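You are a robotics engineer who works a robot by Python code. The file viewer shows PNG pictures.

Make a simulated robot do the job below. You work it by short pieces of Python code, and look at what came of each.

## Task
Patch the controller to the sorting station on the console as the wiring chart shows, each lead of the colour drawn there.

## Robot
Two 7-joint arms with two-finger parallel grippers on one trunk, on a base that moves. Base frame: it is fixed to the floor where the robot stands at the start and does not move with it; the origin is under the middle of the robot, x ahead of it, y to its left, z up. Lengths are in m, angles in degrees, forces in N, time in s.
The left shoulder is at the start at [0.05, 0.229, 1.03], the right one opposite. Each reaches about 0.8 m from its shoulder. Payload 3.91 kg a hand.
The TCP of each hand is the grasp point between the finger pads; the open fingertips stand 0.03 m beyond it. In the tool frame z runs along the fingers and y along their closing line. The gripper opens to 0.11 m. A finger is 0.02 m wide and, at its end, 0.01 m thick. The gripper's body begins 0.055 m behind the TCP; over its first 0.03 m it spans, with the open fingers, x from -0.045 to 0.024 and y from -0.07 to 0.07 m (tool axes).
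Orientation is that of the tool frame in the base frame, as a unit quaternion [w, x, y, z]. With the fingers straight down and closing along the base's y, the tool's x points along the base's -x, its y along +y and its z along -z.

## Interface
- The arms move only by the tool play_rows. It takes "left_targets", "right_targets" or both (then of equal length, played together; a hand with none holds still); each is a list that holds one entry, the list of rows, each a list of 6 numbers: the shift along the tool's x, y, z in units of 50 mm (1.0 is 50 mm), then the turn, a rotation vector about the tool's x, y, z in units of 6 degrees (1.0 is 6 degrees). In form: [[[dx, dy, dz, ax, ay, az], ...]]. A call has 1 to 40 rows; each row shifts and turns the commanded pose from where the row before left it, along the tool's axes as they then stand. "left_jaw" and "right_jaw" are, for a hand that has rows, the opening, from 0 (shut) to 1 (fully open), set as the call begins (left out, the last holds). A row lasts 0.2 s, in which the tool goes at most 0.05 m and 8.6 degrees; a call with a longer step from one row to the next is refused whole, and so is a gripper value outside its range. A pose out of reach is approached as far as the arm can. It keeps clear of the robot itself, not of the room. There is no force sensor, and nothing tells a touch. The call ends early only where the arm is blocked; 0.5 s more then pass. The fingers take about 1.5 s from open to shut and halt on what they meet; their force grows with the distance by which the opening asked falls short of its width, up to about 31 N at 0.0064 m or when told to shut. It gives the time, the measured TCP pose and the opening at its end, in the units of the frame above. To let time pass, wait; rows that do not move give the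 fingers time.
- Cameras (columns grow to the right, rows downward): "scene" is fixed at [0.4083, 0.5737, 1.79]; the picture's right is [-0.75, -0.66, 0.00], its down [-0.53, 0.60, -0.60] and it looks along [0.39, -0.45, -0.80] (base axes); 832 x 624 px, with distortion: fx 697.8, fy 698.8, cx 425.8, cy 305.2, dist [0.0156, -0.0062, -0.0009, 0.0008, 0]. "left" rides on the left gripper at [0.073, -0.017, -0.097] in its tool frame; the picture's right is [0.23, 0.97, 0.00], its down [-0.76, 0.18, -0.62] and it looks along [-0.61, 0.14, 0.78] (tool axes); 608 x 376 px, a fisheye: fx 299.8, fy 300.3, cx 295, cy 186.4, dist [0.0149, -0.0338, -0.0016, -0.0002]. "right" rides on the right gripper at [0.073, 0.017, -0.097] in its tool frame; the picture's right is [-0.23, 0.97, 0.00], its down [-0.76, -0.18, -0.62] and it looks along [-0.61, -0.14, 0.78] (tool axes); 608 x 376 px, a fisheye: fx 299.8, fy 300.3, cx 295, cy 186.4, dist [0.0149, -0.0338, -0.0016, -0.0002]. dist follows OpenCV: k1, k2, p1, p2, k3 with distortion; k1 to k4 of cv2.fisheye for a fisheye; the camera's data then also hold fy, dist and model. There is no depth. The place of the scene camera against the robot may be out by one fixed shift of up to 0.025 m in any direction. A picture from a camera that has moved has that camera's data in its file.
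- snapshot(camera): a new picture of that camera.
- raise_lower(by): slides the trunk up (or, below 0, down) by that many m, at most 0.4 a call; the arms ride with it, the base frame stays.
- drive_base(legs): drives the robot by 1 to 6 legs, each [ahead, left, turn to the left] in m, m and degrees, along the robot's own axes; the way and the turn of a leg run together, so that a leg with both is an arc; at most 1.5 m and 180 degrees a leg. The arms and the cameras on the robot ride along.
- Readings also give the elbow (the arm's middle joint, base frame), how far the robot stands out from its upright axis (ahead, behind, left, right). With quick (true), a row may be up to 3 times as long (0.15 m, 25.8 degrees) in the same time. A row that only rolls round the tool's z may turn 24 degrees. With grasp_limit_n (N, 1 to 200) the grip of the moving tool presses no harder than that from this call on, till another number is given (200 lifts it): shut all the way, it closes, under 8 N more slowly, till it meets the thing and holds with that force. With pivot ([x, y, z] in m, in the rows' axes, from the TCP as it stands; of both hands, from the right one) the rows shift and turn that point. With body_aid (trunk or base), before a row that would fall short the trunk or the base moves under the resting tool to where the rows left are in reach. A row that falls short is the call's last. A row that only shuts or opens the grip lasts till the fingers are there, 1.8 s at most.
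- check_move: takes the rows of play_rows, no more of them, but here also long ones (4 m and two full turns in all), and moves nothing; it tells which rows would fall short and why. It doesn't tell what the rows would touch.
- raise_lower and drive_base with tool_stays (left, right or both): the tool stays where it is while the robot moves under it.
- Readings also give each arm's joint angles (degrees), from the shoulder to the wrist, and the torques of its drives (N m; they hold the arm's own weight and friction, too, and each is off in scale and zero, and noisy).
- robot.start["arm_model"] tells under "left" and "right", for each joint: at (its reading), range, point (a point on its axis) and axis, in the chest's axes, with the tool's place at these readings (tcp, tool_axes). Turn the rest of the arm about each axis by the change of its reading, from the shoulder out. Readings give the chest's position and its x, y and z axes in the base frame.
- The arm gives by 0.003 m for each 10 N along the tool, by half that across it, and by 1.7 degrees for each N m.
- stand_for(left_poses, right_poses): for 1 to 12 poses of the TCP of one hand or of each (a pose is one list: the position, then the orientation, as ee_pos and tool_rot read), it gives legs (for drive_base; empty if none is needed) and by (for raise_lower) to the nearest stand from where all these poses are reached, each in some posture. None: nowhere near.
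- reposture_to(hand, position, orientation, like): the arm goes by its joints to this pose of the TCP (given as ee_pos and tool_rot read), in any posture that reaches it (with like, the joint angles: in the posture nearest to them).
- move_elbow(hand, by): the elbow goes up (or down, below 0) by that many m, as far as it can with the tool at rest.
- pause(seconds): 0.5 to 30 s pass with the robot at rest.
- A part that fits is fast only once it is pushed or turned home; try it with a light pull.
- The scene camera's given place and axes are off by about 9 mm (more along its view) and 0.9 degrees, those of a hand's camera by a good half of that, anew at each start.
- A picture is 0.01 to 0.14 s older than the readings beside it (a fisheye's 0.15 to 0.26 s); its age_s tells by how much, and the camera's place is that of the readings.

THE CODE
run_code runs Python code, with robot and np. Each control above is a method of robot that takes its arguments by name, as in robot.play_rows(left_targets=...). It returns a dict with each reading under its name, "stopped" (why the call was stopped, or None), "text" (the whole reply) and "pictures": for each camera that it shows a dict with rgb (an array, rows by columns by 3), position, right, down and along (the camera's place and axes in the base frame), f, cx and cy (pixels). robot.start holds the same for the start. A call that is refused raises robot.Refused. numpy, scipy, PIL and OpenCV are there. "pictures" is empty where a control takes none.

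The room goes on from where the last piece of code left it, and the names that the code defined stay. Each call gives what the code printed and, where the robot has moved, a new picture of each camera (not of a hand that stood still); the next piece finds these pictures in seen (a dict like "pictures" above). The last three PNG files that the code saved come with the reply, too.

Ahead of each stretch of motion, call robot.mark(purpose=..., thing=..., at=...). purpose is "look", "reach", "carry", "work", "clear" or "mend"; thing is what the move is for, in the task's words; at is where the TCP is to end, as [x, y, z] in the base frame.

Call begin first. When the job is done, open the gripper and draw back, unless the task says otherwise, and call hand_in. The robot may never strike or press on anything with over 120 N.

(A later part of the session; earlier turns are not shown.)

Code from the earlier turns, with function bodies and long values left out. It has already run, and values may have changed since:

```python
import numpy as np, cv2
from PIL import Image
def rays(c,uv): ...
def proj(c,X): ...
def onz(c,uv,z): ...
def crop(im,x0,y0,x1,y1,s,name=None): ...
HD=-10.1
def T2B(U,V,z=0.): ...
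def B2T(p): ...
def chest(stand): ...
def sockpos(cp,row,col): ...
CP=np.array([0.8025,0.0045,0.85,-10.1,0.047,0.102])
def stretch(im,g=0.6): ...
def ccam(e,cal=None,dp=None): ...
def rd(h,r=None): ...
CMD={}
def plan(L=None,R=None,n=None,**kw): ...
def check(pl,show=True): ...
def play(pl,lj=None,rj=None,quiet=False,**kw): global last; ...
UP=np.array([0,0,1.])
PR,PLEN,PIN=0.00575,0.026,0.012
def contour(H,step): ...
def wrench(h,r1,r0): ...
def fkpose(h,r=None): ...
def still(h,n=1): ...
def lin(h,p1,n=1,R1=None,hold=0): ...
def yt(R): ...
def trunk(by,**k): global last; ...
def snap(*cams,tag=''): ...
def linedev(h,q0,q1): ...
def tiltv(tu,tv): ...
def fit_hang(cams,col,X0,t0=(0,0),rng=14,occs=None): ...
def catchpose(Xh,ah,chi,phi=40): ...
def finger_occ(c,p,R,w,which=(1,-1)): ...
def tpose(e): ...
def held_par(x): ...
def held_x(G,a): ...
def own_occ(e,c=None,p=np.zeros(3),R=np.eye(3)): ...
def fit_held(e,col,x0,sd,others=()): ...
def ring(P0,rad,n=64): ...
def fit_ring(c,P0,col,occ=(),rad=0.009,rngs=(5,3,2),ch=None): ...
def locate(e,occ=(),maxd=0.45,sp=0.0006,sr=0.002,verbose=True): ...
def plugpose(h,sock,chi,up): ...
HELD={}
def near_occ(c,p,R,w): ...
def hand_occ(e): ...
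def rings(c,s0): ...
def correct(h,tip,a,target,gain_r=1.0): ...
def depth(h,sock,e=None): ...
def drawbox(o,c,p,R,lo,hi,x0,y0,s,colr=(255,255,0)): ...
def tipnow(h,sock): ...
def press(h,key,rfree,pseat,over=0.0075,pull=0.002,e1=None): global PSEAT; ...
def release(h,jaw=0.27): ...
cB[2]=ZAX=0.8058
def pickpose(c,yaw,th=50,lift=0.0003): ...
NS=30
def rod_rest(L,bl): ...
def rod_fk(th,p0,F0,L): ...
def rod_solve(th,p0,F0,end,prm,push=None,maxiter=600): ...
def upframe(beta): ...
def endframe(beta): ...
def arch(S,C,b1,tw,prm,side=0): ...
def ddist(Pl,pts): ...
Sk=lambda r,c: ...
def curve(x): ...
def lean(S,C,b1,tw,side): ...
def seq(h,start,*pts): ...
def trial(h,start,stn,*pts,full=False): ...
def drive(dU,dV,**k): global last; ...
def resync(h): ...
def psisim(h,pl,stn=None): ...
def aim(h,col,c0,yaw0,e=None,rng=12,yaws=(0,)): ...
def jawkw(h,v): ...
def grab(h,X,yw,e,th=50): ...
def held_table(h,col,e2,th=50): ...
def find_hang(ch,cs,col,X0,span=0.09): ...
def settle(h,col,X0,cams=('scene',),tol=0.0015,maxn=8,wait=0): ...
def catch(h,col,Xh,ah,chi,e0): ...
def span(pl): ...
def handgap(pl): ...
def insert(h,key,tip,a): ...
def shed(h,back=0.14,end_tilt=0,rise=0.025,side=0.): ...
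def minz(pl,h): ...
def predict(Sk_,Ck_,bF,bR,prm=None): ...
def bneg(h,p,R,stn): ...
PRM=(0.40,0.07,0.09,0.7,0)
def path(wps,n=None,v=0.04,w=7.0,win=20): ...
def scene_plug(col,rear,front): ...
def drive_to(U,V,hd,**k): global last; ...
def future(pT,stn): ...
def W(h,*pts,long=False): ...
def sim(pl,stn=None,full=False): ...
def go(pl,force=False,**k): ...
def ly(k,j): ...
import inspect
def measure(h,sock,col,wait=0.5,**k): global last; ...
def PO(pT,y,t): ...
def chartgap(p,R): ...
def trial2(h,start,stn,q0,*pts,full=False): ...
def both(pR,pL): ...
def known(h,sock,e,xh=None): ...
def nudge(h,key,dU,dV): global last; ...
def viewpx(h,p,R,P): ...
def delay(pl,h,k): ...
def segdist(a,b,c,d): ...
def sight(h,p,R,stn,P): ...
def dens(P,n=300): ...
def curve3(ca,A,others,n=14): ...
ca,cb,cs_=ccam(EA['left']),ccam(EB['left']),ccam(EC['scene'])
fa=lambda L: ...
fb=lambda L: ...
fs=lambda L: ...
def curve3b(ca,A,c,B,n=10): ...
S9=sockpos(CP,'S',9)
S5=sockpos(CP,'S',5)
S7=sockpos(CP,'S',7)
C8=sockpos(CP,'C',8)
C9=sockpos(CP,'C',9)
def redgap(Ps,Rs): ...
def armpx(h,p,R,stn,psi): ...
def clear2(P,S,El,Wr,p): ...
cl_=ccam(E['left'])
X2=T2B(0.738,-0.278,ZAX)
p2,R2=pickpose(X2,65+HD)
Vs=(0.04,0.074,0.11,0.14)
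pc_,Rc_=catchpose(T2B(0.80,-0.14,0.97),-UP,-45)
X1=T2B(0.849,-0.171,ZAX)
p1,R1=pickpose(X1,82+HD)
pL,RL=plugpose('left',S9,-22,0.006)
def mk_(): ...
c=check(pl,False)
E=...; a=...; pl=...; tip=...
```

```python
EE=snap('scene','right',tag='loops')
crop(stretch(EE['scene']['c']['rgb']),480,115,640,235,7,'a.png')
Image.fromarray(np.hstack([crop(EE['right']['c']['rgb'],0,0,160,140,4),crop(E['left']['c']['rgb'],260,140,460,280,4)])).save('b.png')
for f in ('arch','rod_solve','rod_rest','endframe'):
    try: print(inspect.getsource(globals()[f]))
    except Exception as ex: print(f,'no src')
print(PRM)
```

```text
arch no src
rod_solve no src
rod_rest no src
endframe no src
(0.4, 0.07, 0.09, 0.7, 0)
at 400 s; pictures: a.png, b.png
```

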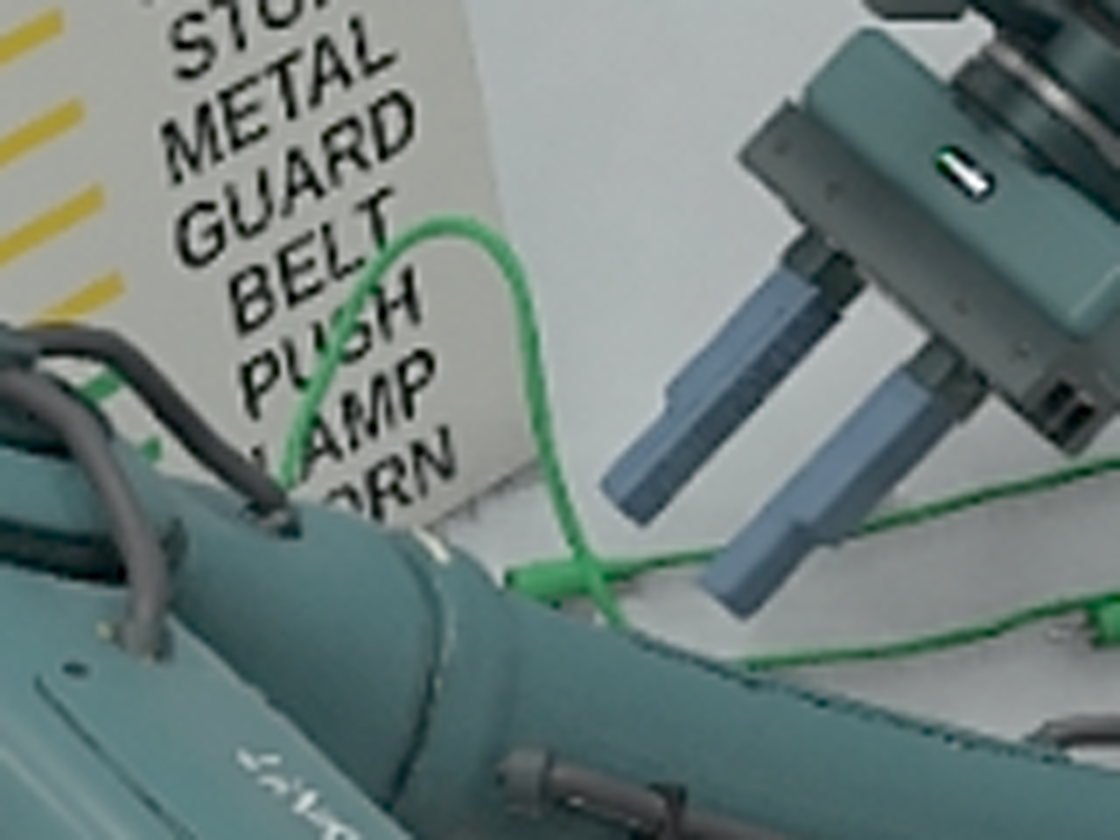

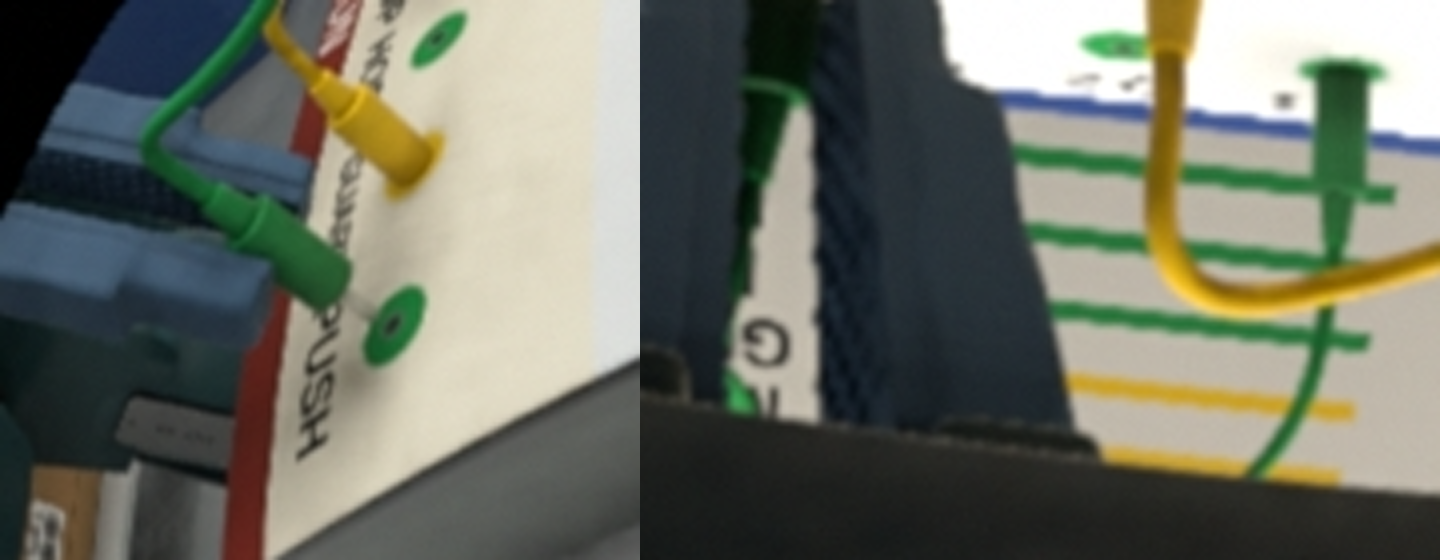

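```python
for z in (1.0,1.02,1.04,1.06): print(z,B2T(onz(cs_,[[544,147]],z)[0]))
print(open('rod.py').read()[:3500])
```

```text
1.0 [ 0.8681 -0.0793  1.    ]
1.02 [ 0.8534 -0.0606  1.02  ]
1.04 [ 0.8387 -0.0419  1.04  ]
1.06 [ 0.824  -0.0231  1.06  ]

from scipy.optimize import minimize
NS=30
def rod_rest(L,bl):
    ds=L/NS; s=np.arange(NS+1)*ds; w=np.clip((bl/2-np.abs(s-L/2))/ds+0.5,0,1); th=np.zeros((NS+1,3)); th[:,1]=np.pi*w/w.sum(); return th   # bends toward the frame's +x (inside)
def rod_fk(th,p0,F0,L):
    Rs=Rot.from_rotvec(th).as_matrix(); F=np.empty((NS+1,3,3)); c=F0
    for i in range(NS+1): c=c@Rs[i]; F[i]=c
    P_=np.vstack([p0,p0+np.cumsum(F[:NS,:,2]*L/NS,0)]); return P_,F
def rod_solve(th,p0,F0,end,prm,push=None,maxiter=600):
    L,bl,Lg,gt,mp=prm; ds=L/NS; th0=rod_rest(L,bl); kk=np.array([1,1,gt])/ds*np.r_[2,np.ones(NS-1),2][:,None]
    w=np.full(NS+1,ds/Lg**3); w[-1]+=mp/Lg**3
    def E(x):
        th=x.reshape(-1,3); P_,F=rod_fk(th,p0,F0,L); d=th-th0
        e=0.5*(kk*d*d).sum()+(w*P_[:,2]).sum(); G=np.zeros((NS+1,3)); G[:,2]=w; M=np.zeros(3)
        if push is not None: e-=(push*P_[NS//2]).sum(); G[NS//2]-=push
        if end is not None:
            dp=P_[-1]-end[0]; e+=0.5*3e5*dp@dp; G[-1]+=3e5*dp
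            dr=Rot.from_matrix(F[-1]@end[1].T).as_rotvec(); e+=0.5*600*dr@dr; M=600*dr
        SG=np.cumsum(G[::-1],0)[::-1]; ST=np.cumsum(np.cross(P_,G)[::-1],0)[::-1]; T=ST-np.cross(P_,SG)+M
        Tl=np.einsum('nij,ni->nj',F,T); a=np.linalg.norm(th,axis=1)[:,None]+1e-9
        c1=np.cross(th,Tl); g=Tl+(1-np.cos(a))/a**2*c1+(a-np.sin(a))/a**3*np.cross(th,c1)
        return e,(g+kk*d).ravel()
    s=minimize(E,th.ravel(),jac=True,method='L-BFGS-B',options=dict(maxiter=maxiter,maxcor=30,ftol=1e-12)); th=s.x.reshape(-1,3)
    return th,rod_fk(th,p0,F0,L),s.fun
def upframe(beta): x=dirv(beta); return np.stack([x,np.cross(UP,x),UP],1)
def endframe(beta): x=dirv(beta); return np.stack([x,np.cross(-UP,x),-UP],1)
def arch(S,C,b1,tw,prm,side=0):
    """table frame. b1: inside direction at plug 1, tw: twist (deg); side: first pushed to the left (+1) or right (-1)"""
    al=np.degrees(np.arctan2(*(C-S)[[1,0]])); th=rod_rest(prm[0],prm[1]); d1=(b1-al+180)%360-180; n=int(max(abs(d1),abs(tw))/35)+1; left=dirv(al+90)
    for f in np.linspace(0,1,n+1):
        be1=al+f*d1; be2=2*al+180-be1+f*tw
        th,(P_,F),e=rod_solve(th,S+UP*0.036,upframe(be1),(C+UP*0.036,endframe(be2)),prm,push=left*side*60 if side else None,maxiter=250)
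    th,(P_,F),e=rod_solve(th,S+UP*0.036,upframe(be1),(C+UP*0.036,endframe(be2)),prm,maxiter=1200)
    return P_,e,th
at 400 s; pictures: none, as the robot has not moved
```

```python
S,C=Sk('S',9),Sk('C',7); al=np.degrees(np.arctan2(*(C-S)[[1,0]])); print('span',al)
import time; t0=time.time()
for bF in (-112,68):
    for tw in (-240,-180,-120,-60,0,60,120,180):
        o=[]
        for side in (1,-1):
            P_,e_,_=arch(S,C,bF,tw,PRM,side); i=NS//2; o.append((P_[i].round(3).tolist(),round(e_,1)))
        print(bF,tw,o)
        if time.time()-t0>100: break
```

```text
span 41.630649726098035
-112 -240 [([0.69, 0.106, 0.927], np.float64(556.3)), ([0.847, -0.122, 0.965], np.float64(560.8))]
-112 -180 [([0.688, 0.107, 0.917], np.float64(556.0)), ([0.849, -0.117, 0.98], np.float64(563.7))]
-112 -120 [([0.683, 0.106, 0.908], np.float64(558.4)), ([0.85, -0.11, 0.993], np.float64(568.5))]
-112 -60 [([0.677, 0.103, 0.901], np.float64(563.3)), ([0.847, -0.1, 1.01], np.float64(575.5))]
-112 0 [([0.672, 0.097, 0.891], np.float64(570.0)), ([0.672, 0.097, 0.891], np.float64(570.0))]
-112 60 [([0.671, 0.086, 0.874], np.float64(577.9)), ([0.671, 0.086, 0.874], np.float64(577.9))]
-112 120 [([0.869, -0.105, 0.885], np.float64(567.5)), ([0.869, -0.105, 0.885], np.float64(567.5))]
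-112 180 [([0.871, -0.101, 0.891], np.float64(561.4)), ([0.871, -0.101, 0.891], np.float64(561.4))]
68 -240 [([0.837, -0.106, 0.867], np.float64(565.0)), ([0.837, -0.106, 0.867], np.float64(565.0))]
68 -180 [([0.845, -0.124, 0.892], np.float64(561.1)), ([0.845, -0.124, 0.892], np.float64(561.1))]
68 -120 [([0.687, 0.09, 0.991], np.float64(567.0)), ([0.854, -0.129, 0.911], np.float64(557.4))]
68 -60 [([0.678, 0.098, 0.969], np.float64(560.3)), ([0.861, -0.127, 0.925], np.float64(554.6))]
68 0 [([0.672, 0.098, 0.956], np.float64(556.1)), ([0.867, -0.122, 0.937], np.float64(553.5))]
68 60 [([0.666, 0.095, 0.945], np.float64(554.1)), ([0.87, -0.116, 0.948], np.float64(554.6))]
68 120 [([0.661, 0.089, 0.932], np.float64(554.1)), ([0.87, -0.11, 0.961], np.float64(558.0))]
68 180 [([0.66, 0.083, 0.916], np.float64(555.7)), ([0.863, -0.102, 0.984], np.float64(563.9))]
at 400 s; pictures: none, as the robot has not moved
```

```python
ok=insert('left',('S',9),tip,a); print(ok)
```

```text
entered: tip [ 0.4  0.4 -5.8] F [0.4 0.5 2. ]
  pressed: face [-0.5 -0.   0.2] F [ 1.2  3.6 17.4] give 6.5
  pulled: face [-0.4 -0.1 -0.1] F [ 0.5  0.8 -3.2] give -2.1
True
at 403 s; pictures: scene, left, b.png
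```

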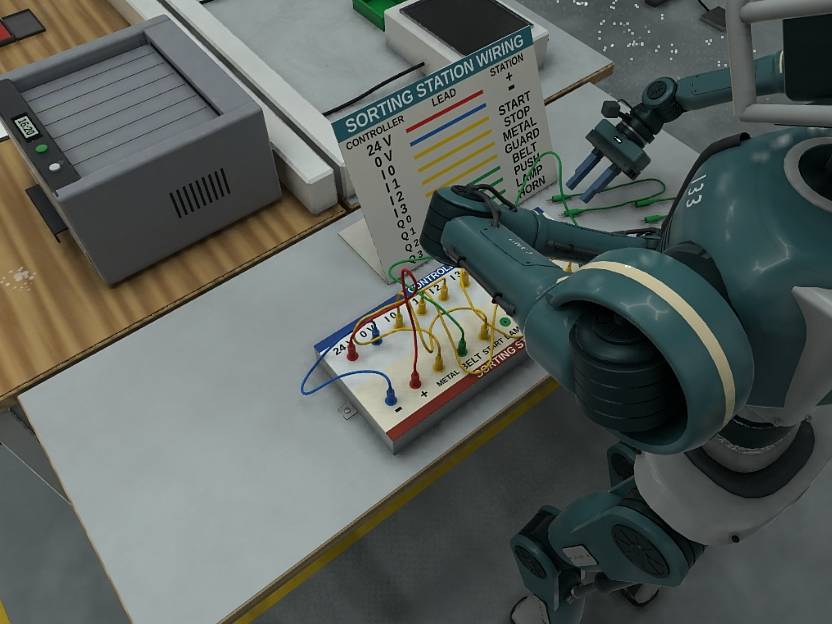

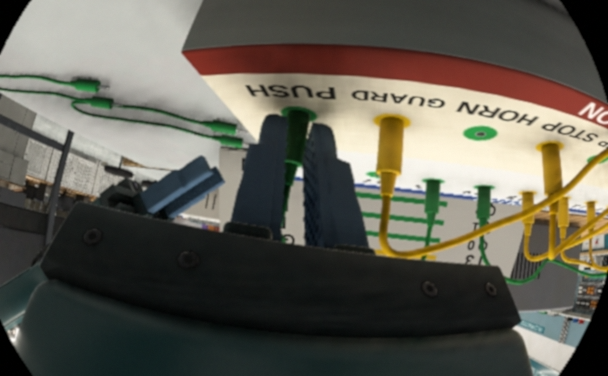

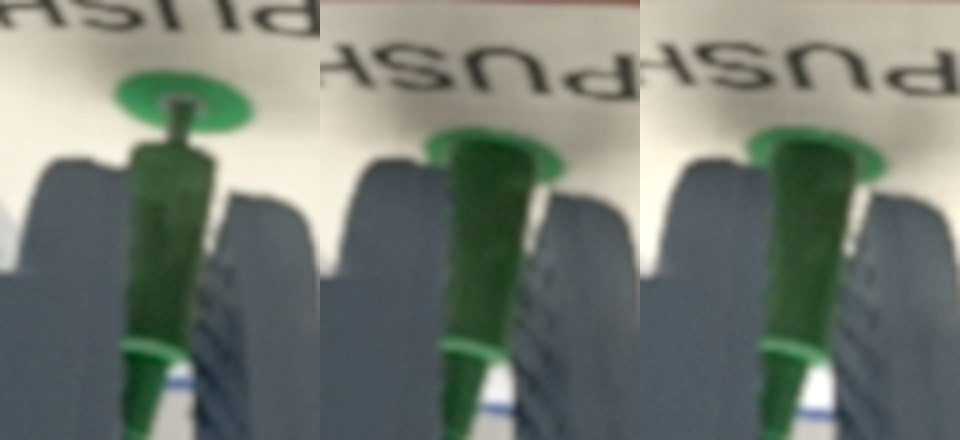

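```python
res=[]
for st in ((0.32,0.17,0,1.25),(0.32,0.13,0,1.25),(0.335,0.15,0,1.25),(0.305,0.15,0,1.25)):
    sn=chest(st)
    print(st,{nm:bneg(h,p,R,sn) for nm,h,p,R in(('gR2','right',p2,R2),('C8','right',*plugpose('right',C8,95,0)),('C9','right',*plugpose('right',C9,95,0)),('S5','left',*plugpose('left',S5,-8,0)),('S5up','left',*plugpose('left',S5,-8,0.08)),('S7','left',*plugpose('left',S7,-15,0)))})
    for U,V,z in((0.78,0.07,1.0),(0.76,0.05,1.0),(0.80,0.10,1.01)):
        P=T2B(U,V,z); pc_,Rc_=catchpose(P,-UP,-45); pw,Rw=PO((U-0.105,V+0.10,z+0.035),135,-38)
        S_,El,Wr,m=armpx('left',pw,Rw,st,108)
        print('    ',(U,V,z),'hang',bneg('right',*PO((U,V-0.058,z+0.362),270,-31),sn),'catch',bneg('left',pc_,Rc_,sn),'wait',bneg('left',pw,Rw,sn),clear2(P,S_,El,Wr,pw))
st=(0.39,0.074,0,1.25); sn=chest(st)
for U,V,z in((0.735,-0.15,0.97),(0.74,-0.13,1.0)):
    P=T2B(U,V,z); pc_,Rc_=catchpose(P,-UP,-60); pw,Rw=PO((U-0.07,V+0.12,z+0.035),120,-38); S_,El,Wr,m=armpx('left',pw,Rw,st,108)
    print('A',(U,V,z),'hang',bneg('right',*PO((U,V-0.058,z+0.362),270,-31),sn),'catch',bneg('left',pc_,Rc_,sn),'wait',bneg('left',pw,Rw,sn),clear2(P,S_,El,Wr,pw))
pw,Rw=PO((0.701,0.038,1.01),135,-38); S_,El,Wr,m=armpx('left',pw,Rw,(0.345,0.03,0,1.247),108); print('ref',clear2(T2B(0.8174,-0.0747,0.9766),S_,El,Wr,pw))
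```

```text
(0.32, 0.17, 0, 1.25) {'gR2': 38, 'C8': 51, 'C9': 46, 'S5': 30, 'S5up': 26, 'S7': 22}
     (0.78, 0.07, 1.0) hang 23 catch 37 wait 9 [105, 159, 18, 4]
     (0.76, 0.05, 1.0) hang 22 catch 35 wait 8 [99, 155, 17, 7]
     (0.8, 0.1, 1.01) hang 23 catch 37 wait 9 [114, 164, 16, 1]
(0.32, 0.13, 0, 1.25) {'gR2': 47, 'C8': 53, 'C9': 50, 'S5': 28, 'S5up': 20, 'S7': 28}
     (0.78, 0.07, 1.0) hang 25 catch 32 wait 5 [96, 152, 18, 4]
     (0.76, 0.05, 1.0) hang 24 catch 31 wait 4 [88, 149, 18, 7]
     (0.8, 0.1, 1.01) hang 25 catch 32 wait 6 [107, 155, 16, 1]
(0.335, 0.15, 0, 1.25) {'gR2': 44, 'C8': 53, 'C9': 49, 'S5': 28, 'S5up': 21, 'S7': 25}
     (0.78, 0.07, 1.0) hang 24 catch 32 wait 5 [94, 160, 17, 4]
     (0.76, 0.05, 1.0) hang 24 catch 31 wait 4 [88, 157, 16, 7]
     (0.8, 0.1, 1.01) hang 25 catch 31 wait 5 [104, 164, 16, 1]
(0.305, 0.15, 0, 1.25) {'gR2': 40, 'C8': 51, 'C9': 47, 'S5': 32, 'S5up': 25, 'S7': 25}
     (0.78, 0.07, 1.0) hang 24 catch 38 wait 10 [105, 151, 19, 4]
     (0.76, 0.05, 1.0) hang 23 catch 36 wait 8 [98, 148, 19, 7]
     (0.8, 0.1, 1.01) hang 23 catch 38 wait 11 [115, 156, 16, 1]
A (0.735, -0.15, 0.97) hang 18 catch 19 wait 15 [67, 173, -12, -27]
A (0.74, -0.13, 1.0) hang 17 catch 22 wait 11 [73, 178, -16, -31]
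ref [60, 116, 10, 7]
at 403 s; pictures: none, as the robot has not moved
```

```python
stn=(0.32,0.15,0,1.25)
wl=future((0.678,0.172,1.035),stn); print(wl)
robot.mark(purpose='clear',thing='green plug in socket PUSH',at=[float(v) for v in T2B(*wl)])
def mk_():
    pl_=CMD['left']; pb=B2T(pl_[0]-0.04*pl_[1][:,2])
    return plan(L=W('left',(pb,158,-40,0.5),((0.672,-0.015,0.975),152,-35),(wl,135,-38)),w=8,v=0.04)
pl=mk_()
if sim(pl) and 'every row' in check(pl,False)['text']:
    release('left',0.27); r=go(mk_())
    last=dict(robot.pause(seconds=0.5))
    X,yw,e=aim('right','g',X1,82+HD,rng=20,yaws=(-8,0,8))
```

```text
[0.7478 0.0959 1.035 ]
left rows 10 min margin 7 clr 16 chart 0.207 end q [ 83.  38. -99. 136.  43. -65.  63.] psi [90. 90.]
left rows 10 min margin 8 clr 16 chart 0.206 end q [ 83.  38. -99. 136.  43. -65.  63.] psi [90. 90.]
t 406.3 stopped None
  left T [0.75   0.0952 1.0359] err mm(T) [ 2.2 -0.7  0.9] deg [-0.14 -0.01 -0.12] w 0.0293 q [99.5, 33.5, -115.2, 135.6, 41.8, -54.2, 75.8]
  plug at [ 0.846  -0.1678  0.8058] yaw 64.3 moved mm [-3.   3.2  0. ] [0.1] [167] q 0.67
at 407 s; pictures: scene, left, a.png
```

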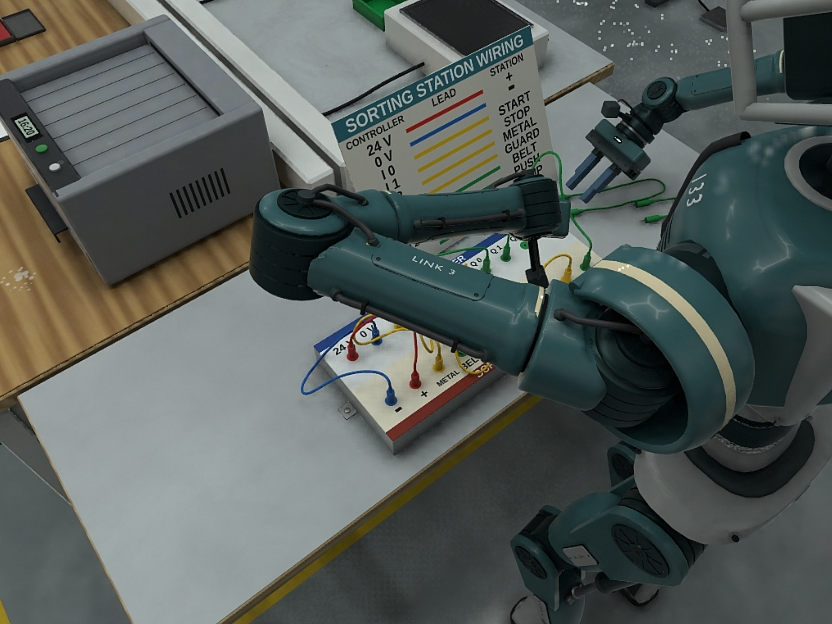

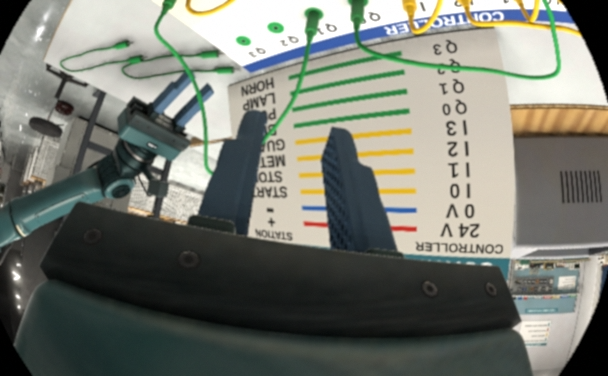

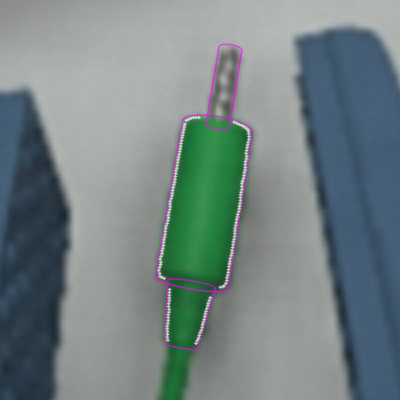

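```python
ED=snap('left','scene',tag='loops')
e2=grab('right',X,yw,e)
if e2: held_table('right','g',e2)
locate(ED['left'],hand_occ(ED['left']),sp=0.002); cd=ccam(ED['left'])
Image.fromarray(np.hstack([crop(stretch(ED['scene']['c']['rgb']),495,135,615,275,6),crop(ED['left']['c']['rgb'],140,0,340,210,4)])).save('b.png')
```

```text
down: give 1.5 F [0.3 0.5 3.8] None
  width 0.0099 q [45.0, 61.3, -85.9, 84.3, 142.0, -27.3, 85.3]
  held [ 0.1 -5.9 49.6 -0.1  0.1] [0.16] [120]
  locate left ['C8', 'C9'] rms 0.02 dp [-0.5 -0.1  0.5] [-0.01  0.   -0.01]
at 409 s; pictures: scene, right, a.png, b.png
```

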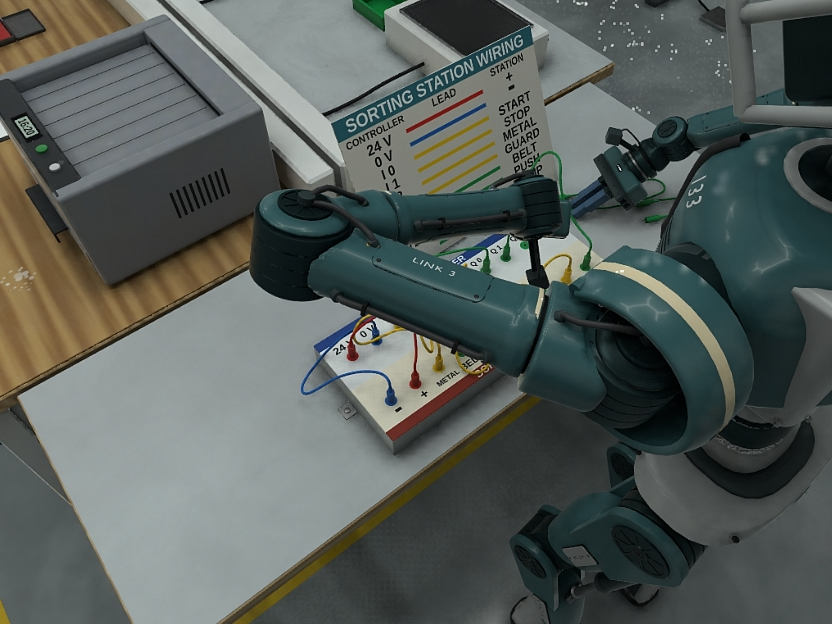

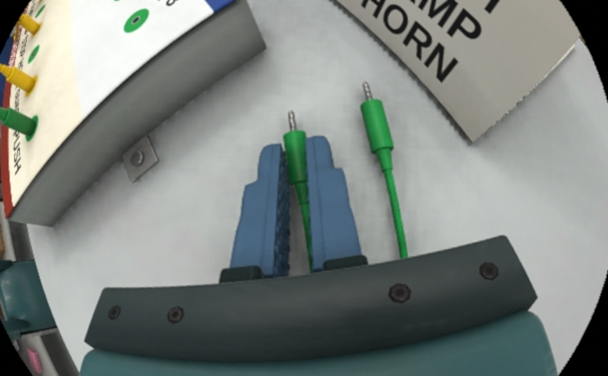

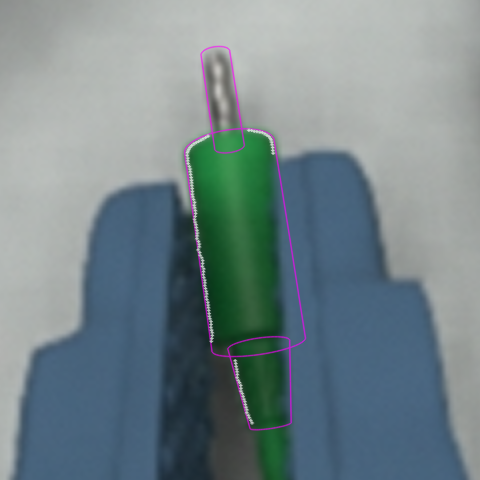

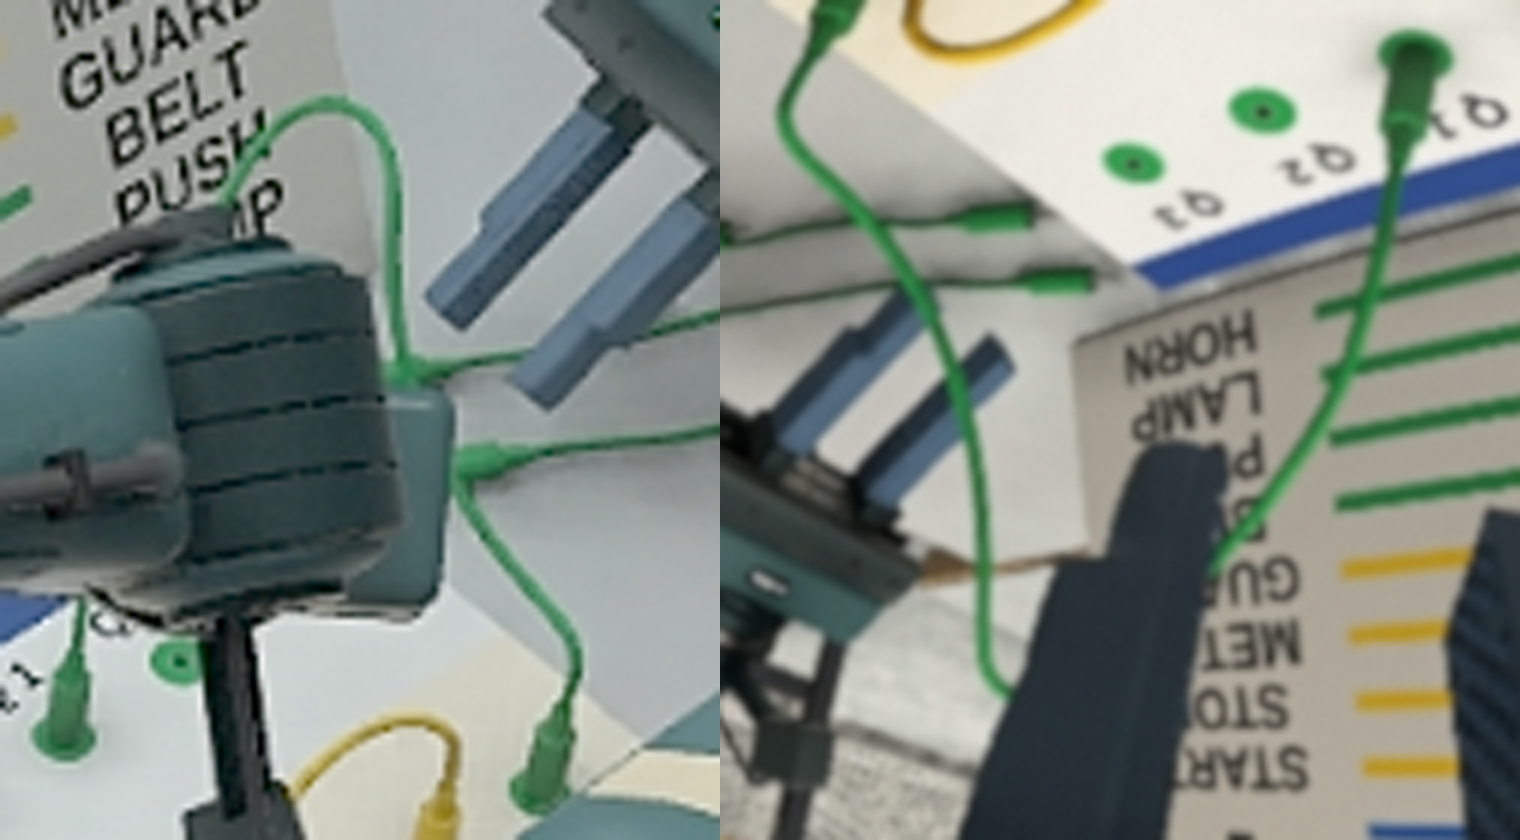

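```python
robot.mark(purpose='carry',thing='green lead from the right side',at=[float(v) for v in T2B(0.80,-0.27,1.36)])
p0=B2T(CMD['right'][0])
pl=plan(R=W('right',((p0[0]-0.003,p0[1]-0.01,0.885),67,47,0.8),((0.835,-0.27,1.10),135,18),((0.82,-0.28,1.28),210,-12),((0.80,-0.27,1.36),270,-30)),w=8.2,v=0.045)
r=go(pl)
last=dict(robot.pause(seconds=1.0)); EF=snap('right','scene','left',tag='loops')
```

```text
right rows 31 min margin 12 clr 93 chart 0.047 end q [ 155.   58. -133.   78.  147. -102.  -68.] psi [102.  96.]
t 416.0 stopped None
  right T [ 0.7988 -0.2689  1.3603] err mm(T) [-1.2  1.1  0.3] deg [ 0.23 -0.28 -0.39] w 0.01 q [119.0, 62.9, -77.5, 78.4, 128.3, -115.0, -52.8]
at 418 s; pictures: scene, right
```

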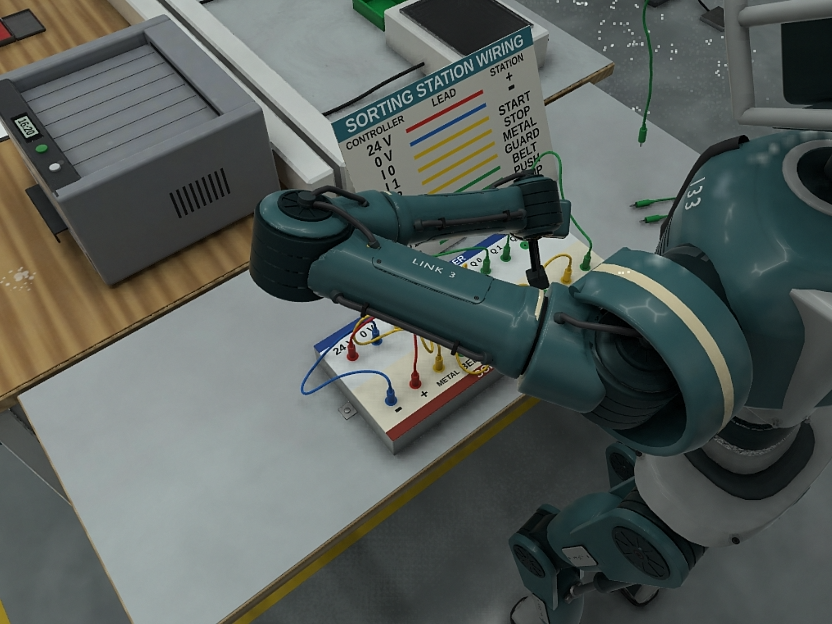

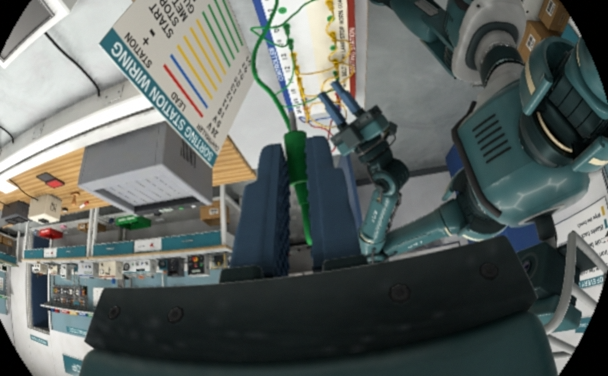

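```python
crop(EF['right']['c']['rgb'],235,0,355,80,10,'a.png')
print(B2T(onz(cs_,[[642,135]],0.998)[0]))
fl=lambda L:[(140+(x-720)/4-0.5,y/4-0.5) for x,y in L]; fs2=lambda L:[(495+x/6-0.5,135+y/6-0.5) for x,y in L]
AF=fl([(815,45),(785,110),(830,185),(900,265),(955,380),(982,500),(987,640),(1005,692)])
SF=fs2([(563,710),(575,650),(540,590),(470,510),(425,430),(402,360),(395,250),(388,160),(360,113),(325,102),(275,135),(230,195)])
def curve3c(ca,A,c,B,n=10,lo=0.1,hi=0.45):
    out=[]
    for px in dens(A,n):
        r_=rays(ca,px[None])[0]; s=np.linspace(lo,hi,500); P=ca['position']+s[:,None]*r_
        d=np.linalg.norm(proj(c,P)[:,None]-dens(B)[None],axis=2).min(1)
        loc=[i for i in range(1,len(d)-1) if d[i]<=d[i-1] and d[i]<d[i+1] and d[i]<2.5]
        print([np.r_[B2T(P[i]),d[i]].round(3).tolist() for i in loc])
curve3c(cd,AF,cs_,SF)
```

```text
[ 0.786  -0.2286  0.998 ]
[[0.718, -0.056, 0.883, 0.789]]
[[0.721, -0.058, 0.903, 0.065]]
[[0.74, -0.065, 0.907, 0.043]]
[[0.759, -0.065, 0.914, 0.14]]
[[0.775, -0.062, 0.925, 0.055]]
[[0.788, -0.06, 0.939, 0.105]]
[[0.8, -0.06, 0.953, 0.227], [0.801, -0.062, 0.953, 0.062]]
[[0.809, -0.063, 0.97, 0.415], [0.81, -0.064, 0.969, 0.257], [0.811, -0.066, 0.968, 0.134], [0.812, -0.067, 0.968, 0.046], [0.813, -0.069, 0.967, 0.196]]
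[[0.822, -0.072, 0.984, 0.387], [0.824, -0.075, 0.983, 0.122], [0.824, -0.076, 0.983, 0.083], [0.826, -0.078, 0.982, 0.155]]
[[0.841, -0.083, 0.997, 0.074]]
at 418 s; pictures: a.png
```

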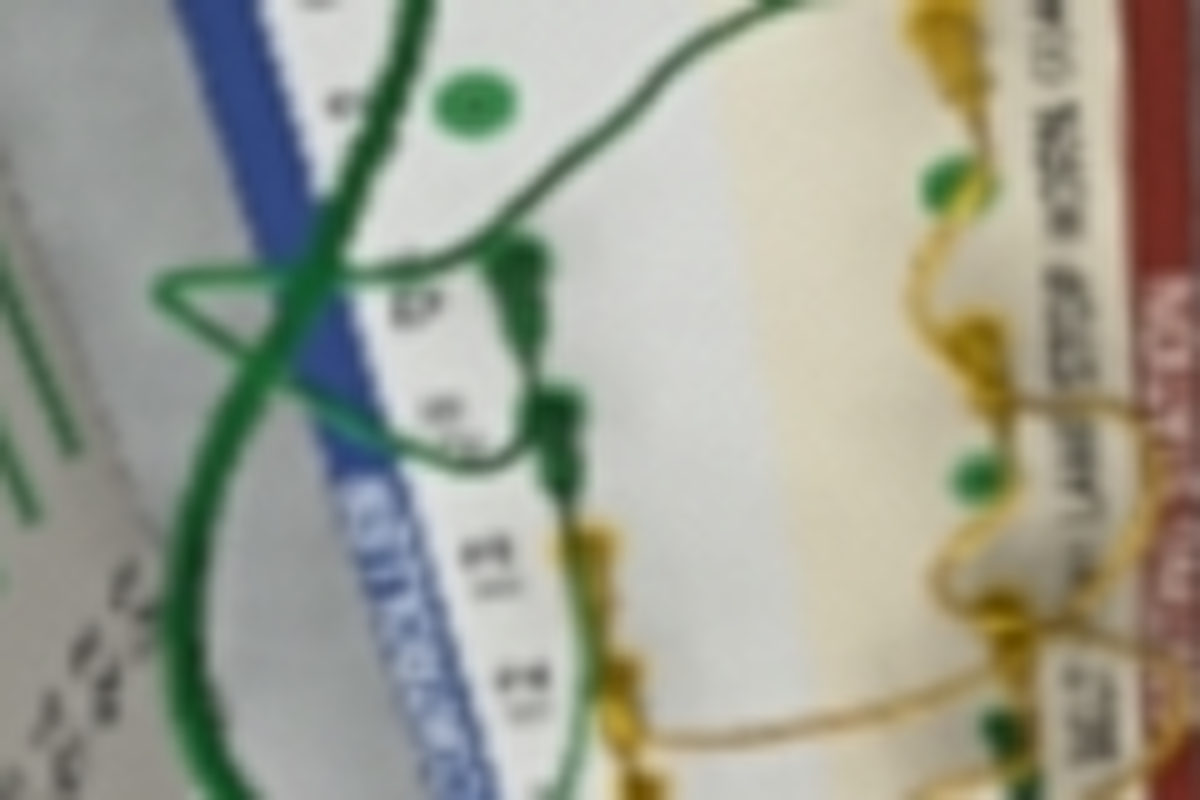

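```python
robot.mark(purpose='carry',thing='green lead to the left hand',at=[float(v) for v in T2B(0.803,0.025,1.358)])
r=drive_to(0.32,0.15,0)
if not r['stopped']:
    pl=plan(R=W('right',((0.803,0.025,1.358),270,-31)),win=(48,62)); n=len(pl['right'][0])-1; pl.update(still('left',n))
    r=go(pl,lj=0.45)
    if r: Xh,ah,E=settle('left','g',T2B(0.79,0.066,0.996),wait=3,tol=0.002)
```

```text
chest T [0.3209 0.1501 1.2491] heading 0.1 None {'left': array([0.68 , 0.173, 1.037]), 'right': array([ 0.731, -0.192,  1.36 ])}
right rows 17 min margin 2 clr 130 chart 0.335 end q [126.  36. -97.  74. 138. -90. -44.] psi [72. 96.]
left rows 17 min margin 8 clr 116 chart 0.282 end q [ 102.   33. -117.  136.   42.  -53.   77.] psi [108. 108.]
t 424.0 stopped None
  right T [0.8013 0.0248 1.3582] err mm(T) [-1.7 -0.2  0.2] deg [ 0.05  0.05 -0.08] w 0.01 q [115.5, 35.7, -79.0, 74.7, 126.6, -96.3, -37.9]
  left T [0.6791 0.1732 1.036 ] err mm(T) [-1.1  0.3 -0.6] deg [-0.07  0.03 -0.07] w 0.0493 q [100.0, 33.5, -114.9, 135.9, 42.5, -54.5, 75.8]
   [0.7923 0.1093 0.9952] [-0.  -0.6] [0.17, 0.31] [105, 42] q 0.87 0.70
   [0.7957 0.0942 0.9915] [ 1.8 -4.6] [0.18, 0.13] [110, 44] q 0.86 0.70
   [0.7957 0.0942 0.9917] [ 0.7 -3.8] [0.18, 0.16] [107, 48] q 0.86 0.70
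at 430 s; pictures: scene, right, left, a.png
```

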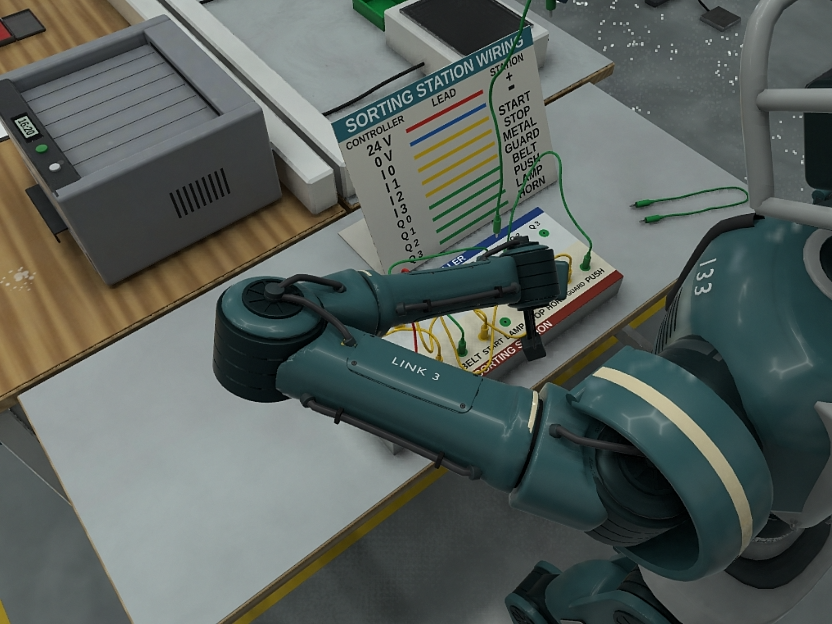

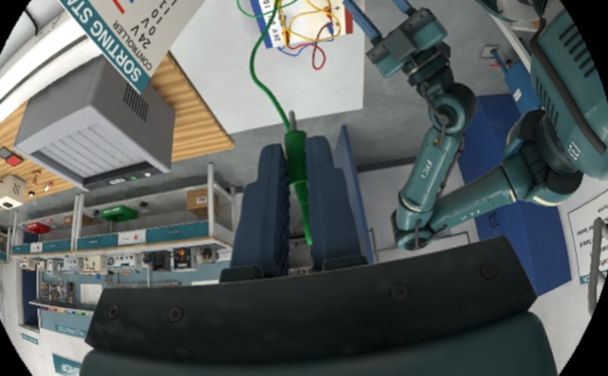

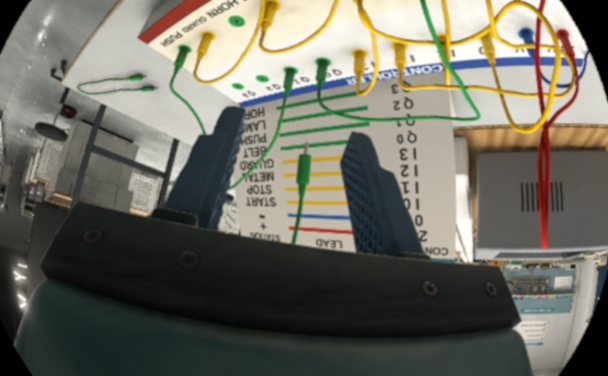

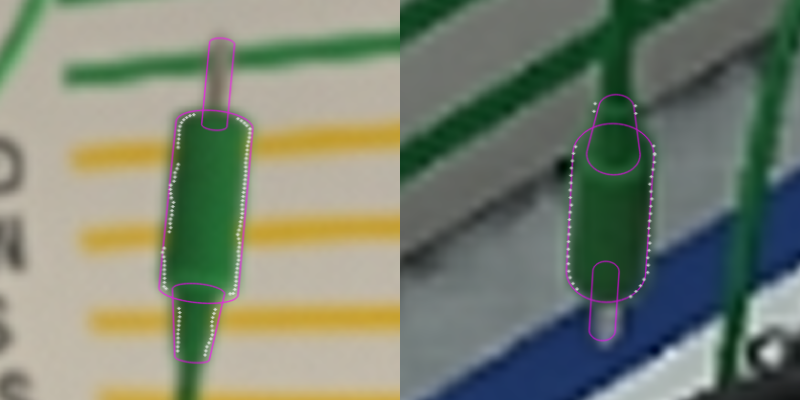

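```python
e2=catch('left','g',Xh,ah,-40,E['left'])
```

```text
left rows 8 min margin 8 clr 115 chart 0.178 end q [  96.   19. -114.  110.   43.  -47.   75.] psi [108. 108.]
  expected in hand [-3.3 -0.5 50.2  1.5 -1.5] shift px [-2. -2.] q 0.83
  width 0.0107 held [-3.5 -0.5 50.1 -0.   0.1] [0.96] [45]
at 433 s; pictures: scene, left, a.png
```

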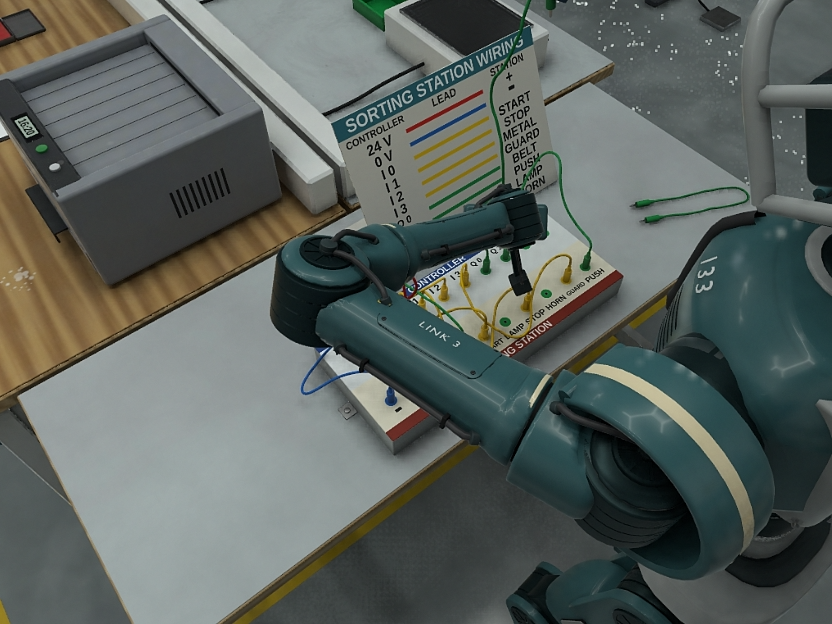

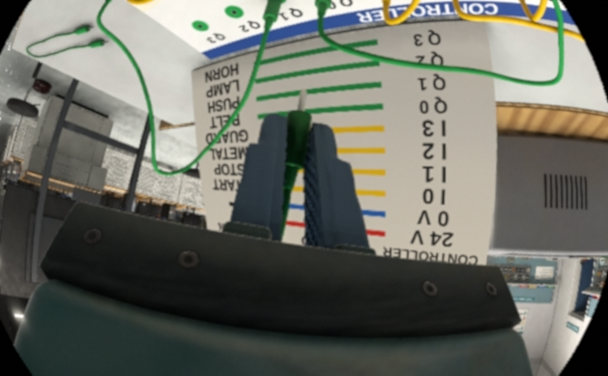

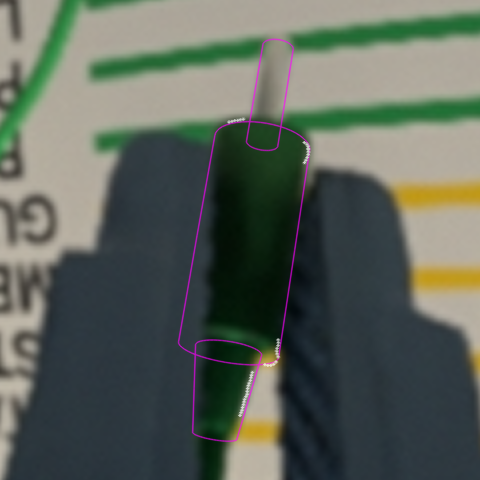

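```python
def tipclear(h,xh=None):
    sv=HELD[h]; HELD[h]=sv if xh is None else xh; p_,R_=plugpose(h,S5,0,-PIN); HELD[h]=sv
    return round((minz({h:([p_],[R_])},h)-S5[2])*1000,1)
print(tipclear('left'),tipclear('left',HELD['left']+np.array([-0.8,1,0,0,0])),tipclear('right'))
pC,RC=plugpose('right',C8,95,0.006); tC=B2T(pC); print(tC,yt(RC))
pL_=plan(L=W('left',((0.69,0.155,1.03),150,-33)),w=8,v=0.016,win=20)
pR_=plan(R=W('right',((0.808,-0.018,1.12),273,-36),((0.813,-0.028,0.985),275,-40,0.8))+[(pC+0.03*UP,RC,0.5),(pC,RC,0.35)],w=8,v=0.04,win=20)
pl=both(pR_,pL_); print(sim(pl),span(pl).round(2),handgap(pl))
E=snap('left',tag='now'); print(viewpx('left',*PO((0.69,0.155,1.03),150,-33),[C8,C8+0.03*UP]))
```

```text
2.3 1.5 5.8
[ 0.8209 -0.032   0.9044] (np.float64(-84.99999999999999), np.float64(-40.3628052472832))
right rows 17 min margin 20 clr 121 chart 0.089 end q [ 58.  45. -76.  75. 112. -62. -81.] psi [84. 84.]
left rows 17 min margin 14 clr 115 chart 0.178 end q [ 101.   22. -114.  130.   49.  -65.   91.] psi [108. 108.]
True [0.34 0.33 0.3  0.27 0.24 0.21 0.19 0.19 0.19 0.18 0.18 0.19 0.2  0.21 0.22 0.23 0.23 0.23] 0.1332401296054116
(array([[222.,  79.],
       [215.,  98.]]), 0.384)
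at 433 s; pictures: none, as the robot has not moved
```

```python
robot.mark(purpose='carry',thing='green plug to socket Q2',at=[float(v) for v in pC])
r=go(pl)
if r and not r['stopped']: x,tip,a,E=measure('right',C8,'g',other=False,sd=(0.7,.3,.7,.3,.6))
```

```text
right rows 17 min margin 20 clr 121 chart 0.089 end q [ 58.  45. -76.  75. 112. -62. -81.] psi [84. 84.]
left rows 17 min margin 14 clr 115 chart 0.178 end q [ 101.   22. -114.  130.   49.  -65.   91.] psi [108. 108.]
t 437.0 stopped None
  right T [ 0.8188 -0.032   0.9036] err mm(T) [-2.1 -0.  -0.8] deg [-0.16  0.25  0.05] w 0.01 q [65.6, 45.8, -89.1, 75.1, 120.6, -57.6, -83.4]
  left T [0.6902 0.1548 1.0291] err mm(T) [ 0.2 -0.2 -0.9] deg [0.39 0.03 0.08] w 0.0107 q [96.8, 23.4, -109.9, 129.7, 49.2, -68.3, 87.8]
  locate right ['C8', 'C9', 'S7'] rms 0.05 dp [-0.2 -1.6 -0.8] [0.05 0.05 0.05]
  held [-0.1 -6.  49.6 -0.1  0.1] sd [0.4 0.3 0.7 0.2 0.6] [0.56] [45] | tip-sock [-2.4 -2.7  4.8] lean [-0.2 -0.1]
at 438 s; pictures: scene, right, left, a.png
```

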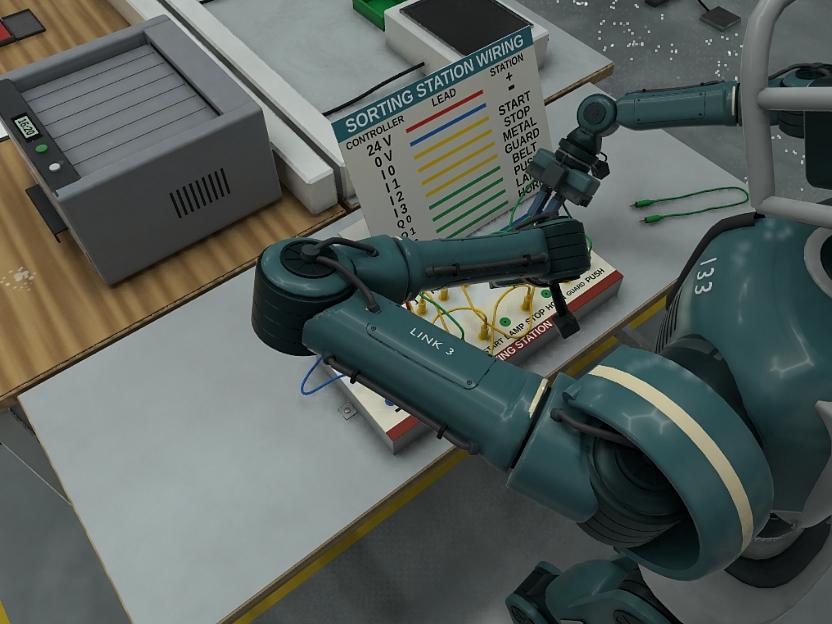

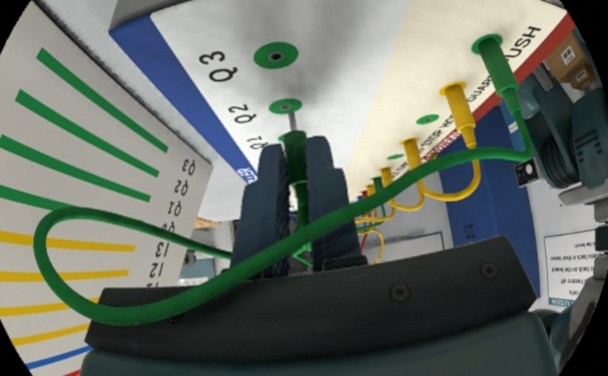

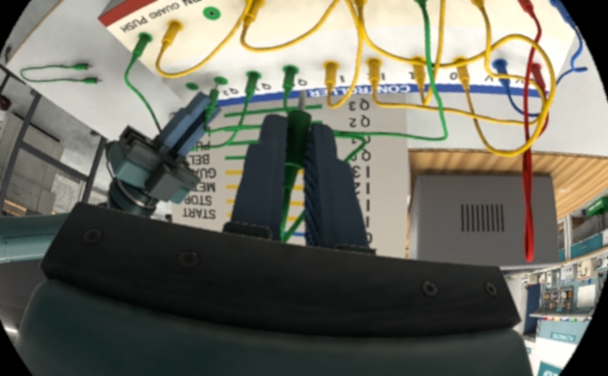

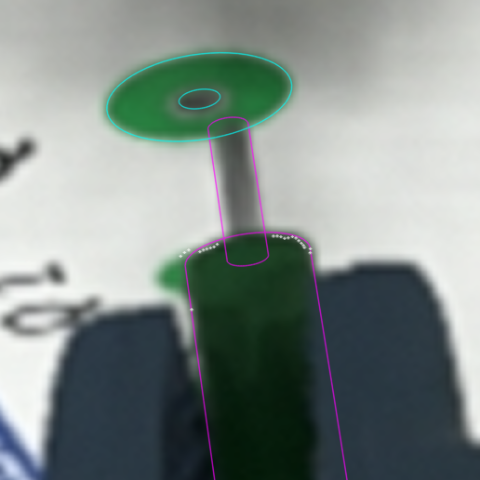

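```python
x,tip,a,E=measure('right',C8,'g',other=True,sd=(0.7,.3,.7,.3,.6),wait=0)
print(B2T(CMD['right'][0]),B2T(rd('right')[0]),B2T(fkpose('right')[0]),B2T(tpose(E['right'])[0]))
```

```text
locate right ['C8', 'C9', 'S7'] rms 0.06 dp [-0.2 -1.6 -0.8] [0.07 0.05 0.05]
  locate left ['C8', 'C9', 'S7'] rms 0.10 dp [-0.6 -0.1  0.2] [-0.04 -0.01 -0.04]
  held [-0.1 -6.1 49.5 -0.3  0.2] sd [0.4 0.3 0.7 0.2 0.6] [0.41, 0.73] [47, 58] | tip-sock [-2.2 -2.6  4.8] lean [-0.3 -0.3]
[ 0.8209 -0.032   0.9044] [ 0.8188 -0.0322  0.9039] [ 0.8193 -0.0348  0.9029] [ 0.8188 -0.0346  0.903 ]
at 438 s; pictures: a.png
```

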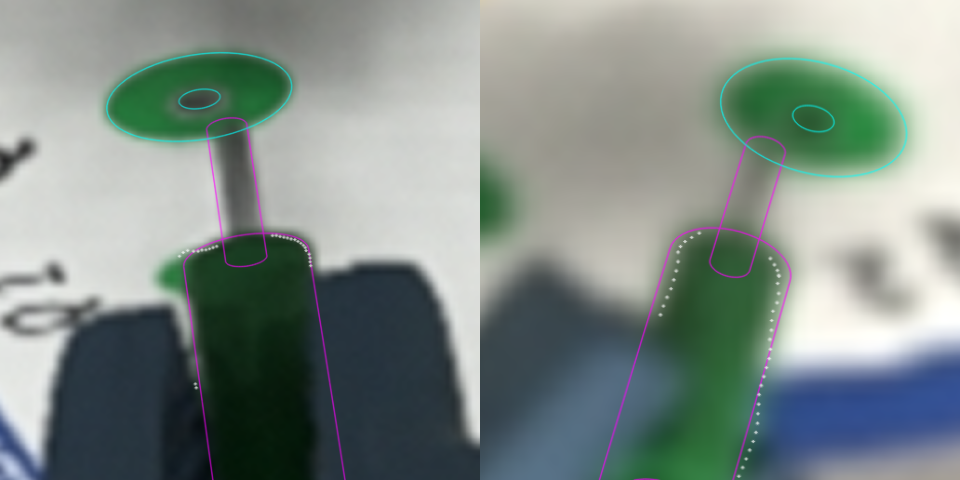

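```python
def closein(h,key,tip,a,col,hgt=0.0028,**k):
    sock=sockpos(CP,*key); p1,R1=correct(h,tip,a,sock+hgt*UP,0.5)
    play(lin(h,p1,2,R1),quiet=True); return measure(h,sock,col,**k)
HELD['right']=x
x,tip,a,E=closein('right',('C',8),tip,a,'g',other=False,sd=(0.3,.2,.4,.15,.3))
if np.linalg.norm((tip-C8)[:2])<0.0013: print(insert('right',('C',8),tip,a))
```

```text
locate right ['C8', 'C9', 'S7'] rms 0.03 dp [-0.2 -0.8 -0.7] [-0.03 -0.03  0.07]
  held [-0.1 -6.1 49.5 -0.2  0.2] sd [0.2 0.2 0.4 0.1 0.3] [0.63] [57] | tip-sock [1.4 0.8 2.5] lean [-0.   0.1]
at 439 s; pictures: scene, right, a.png
```

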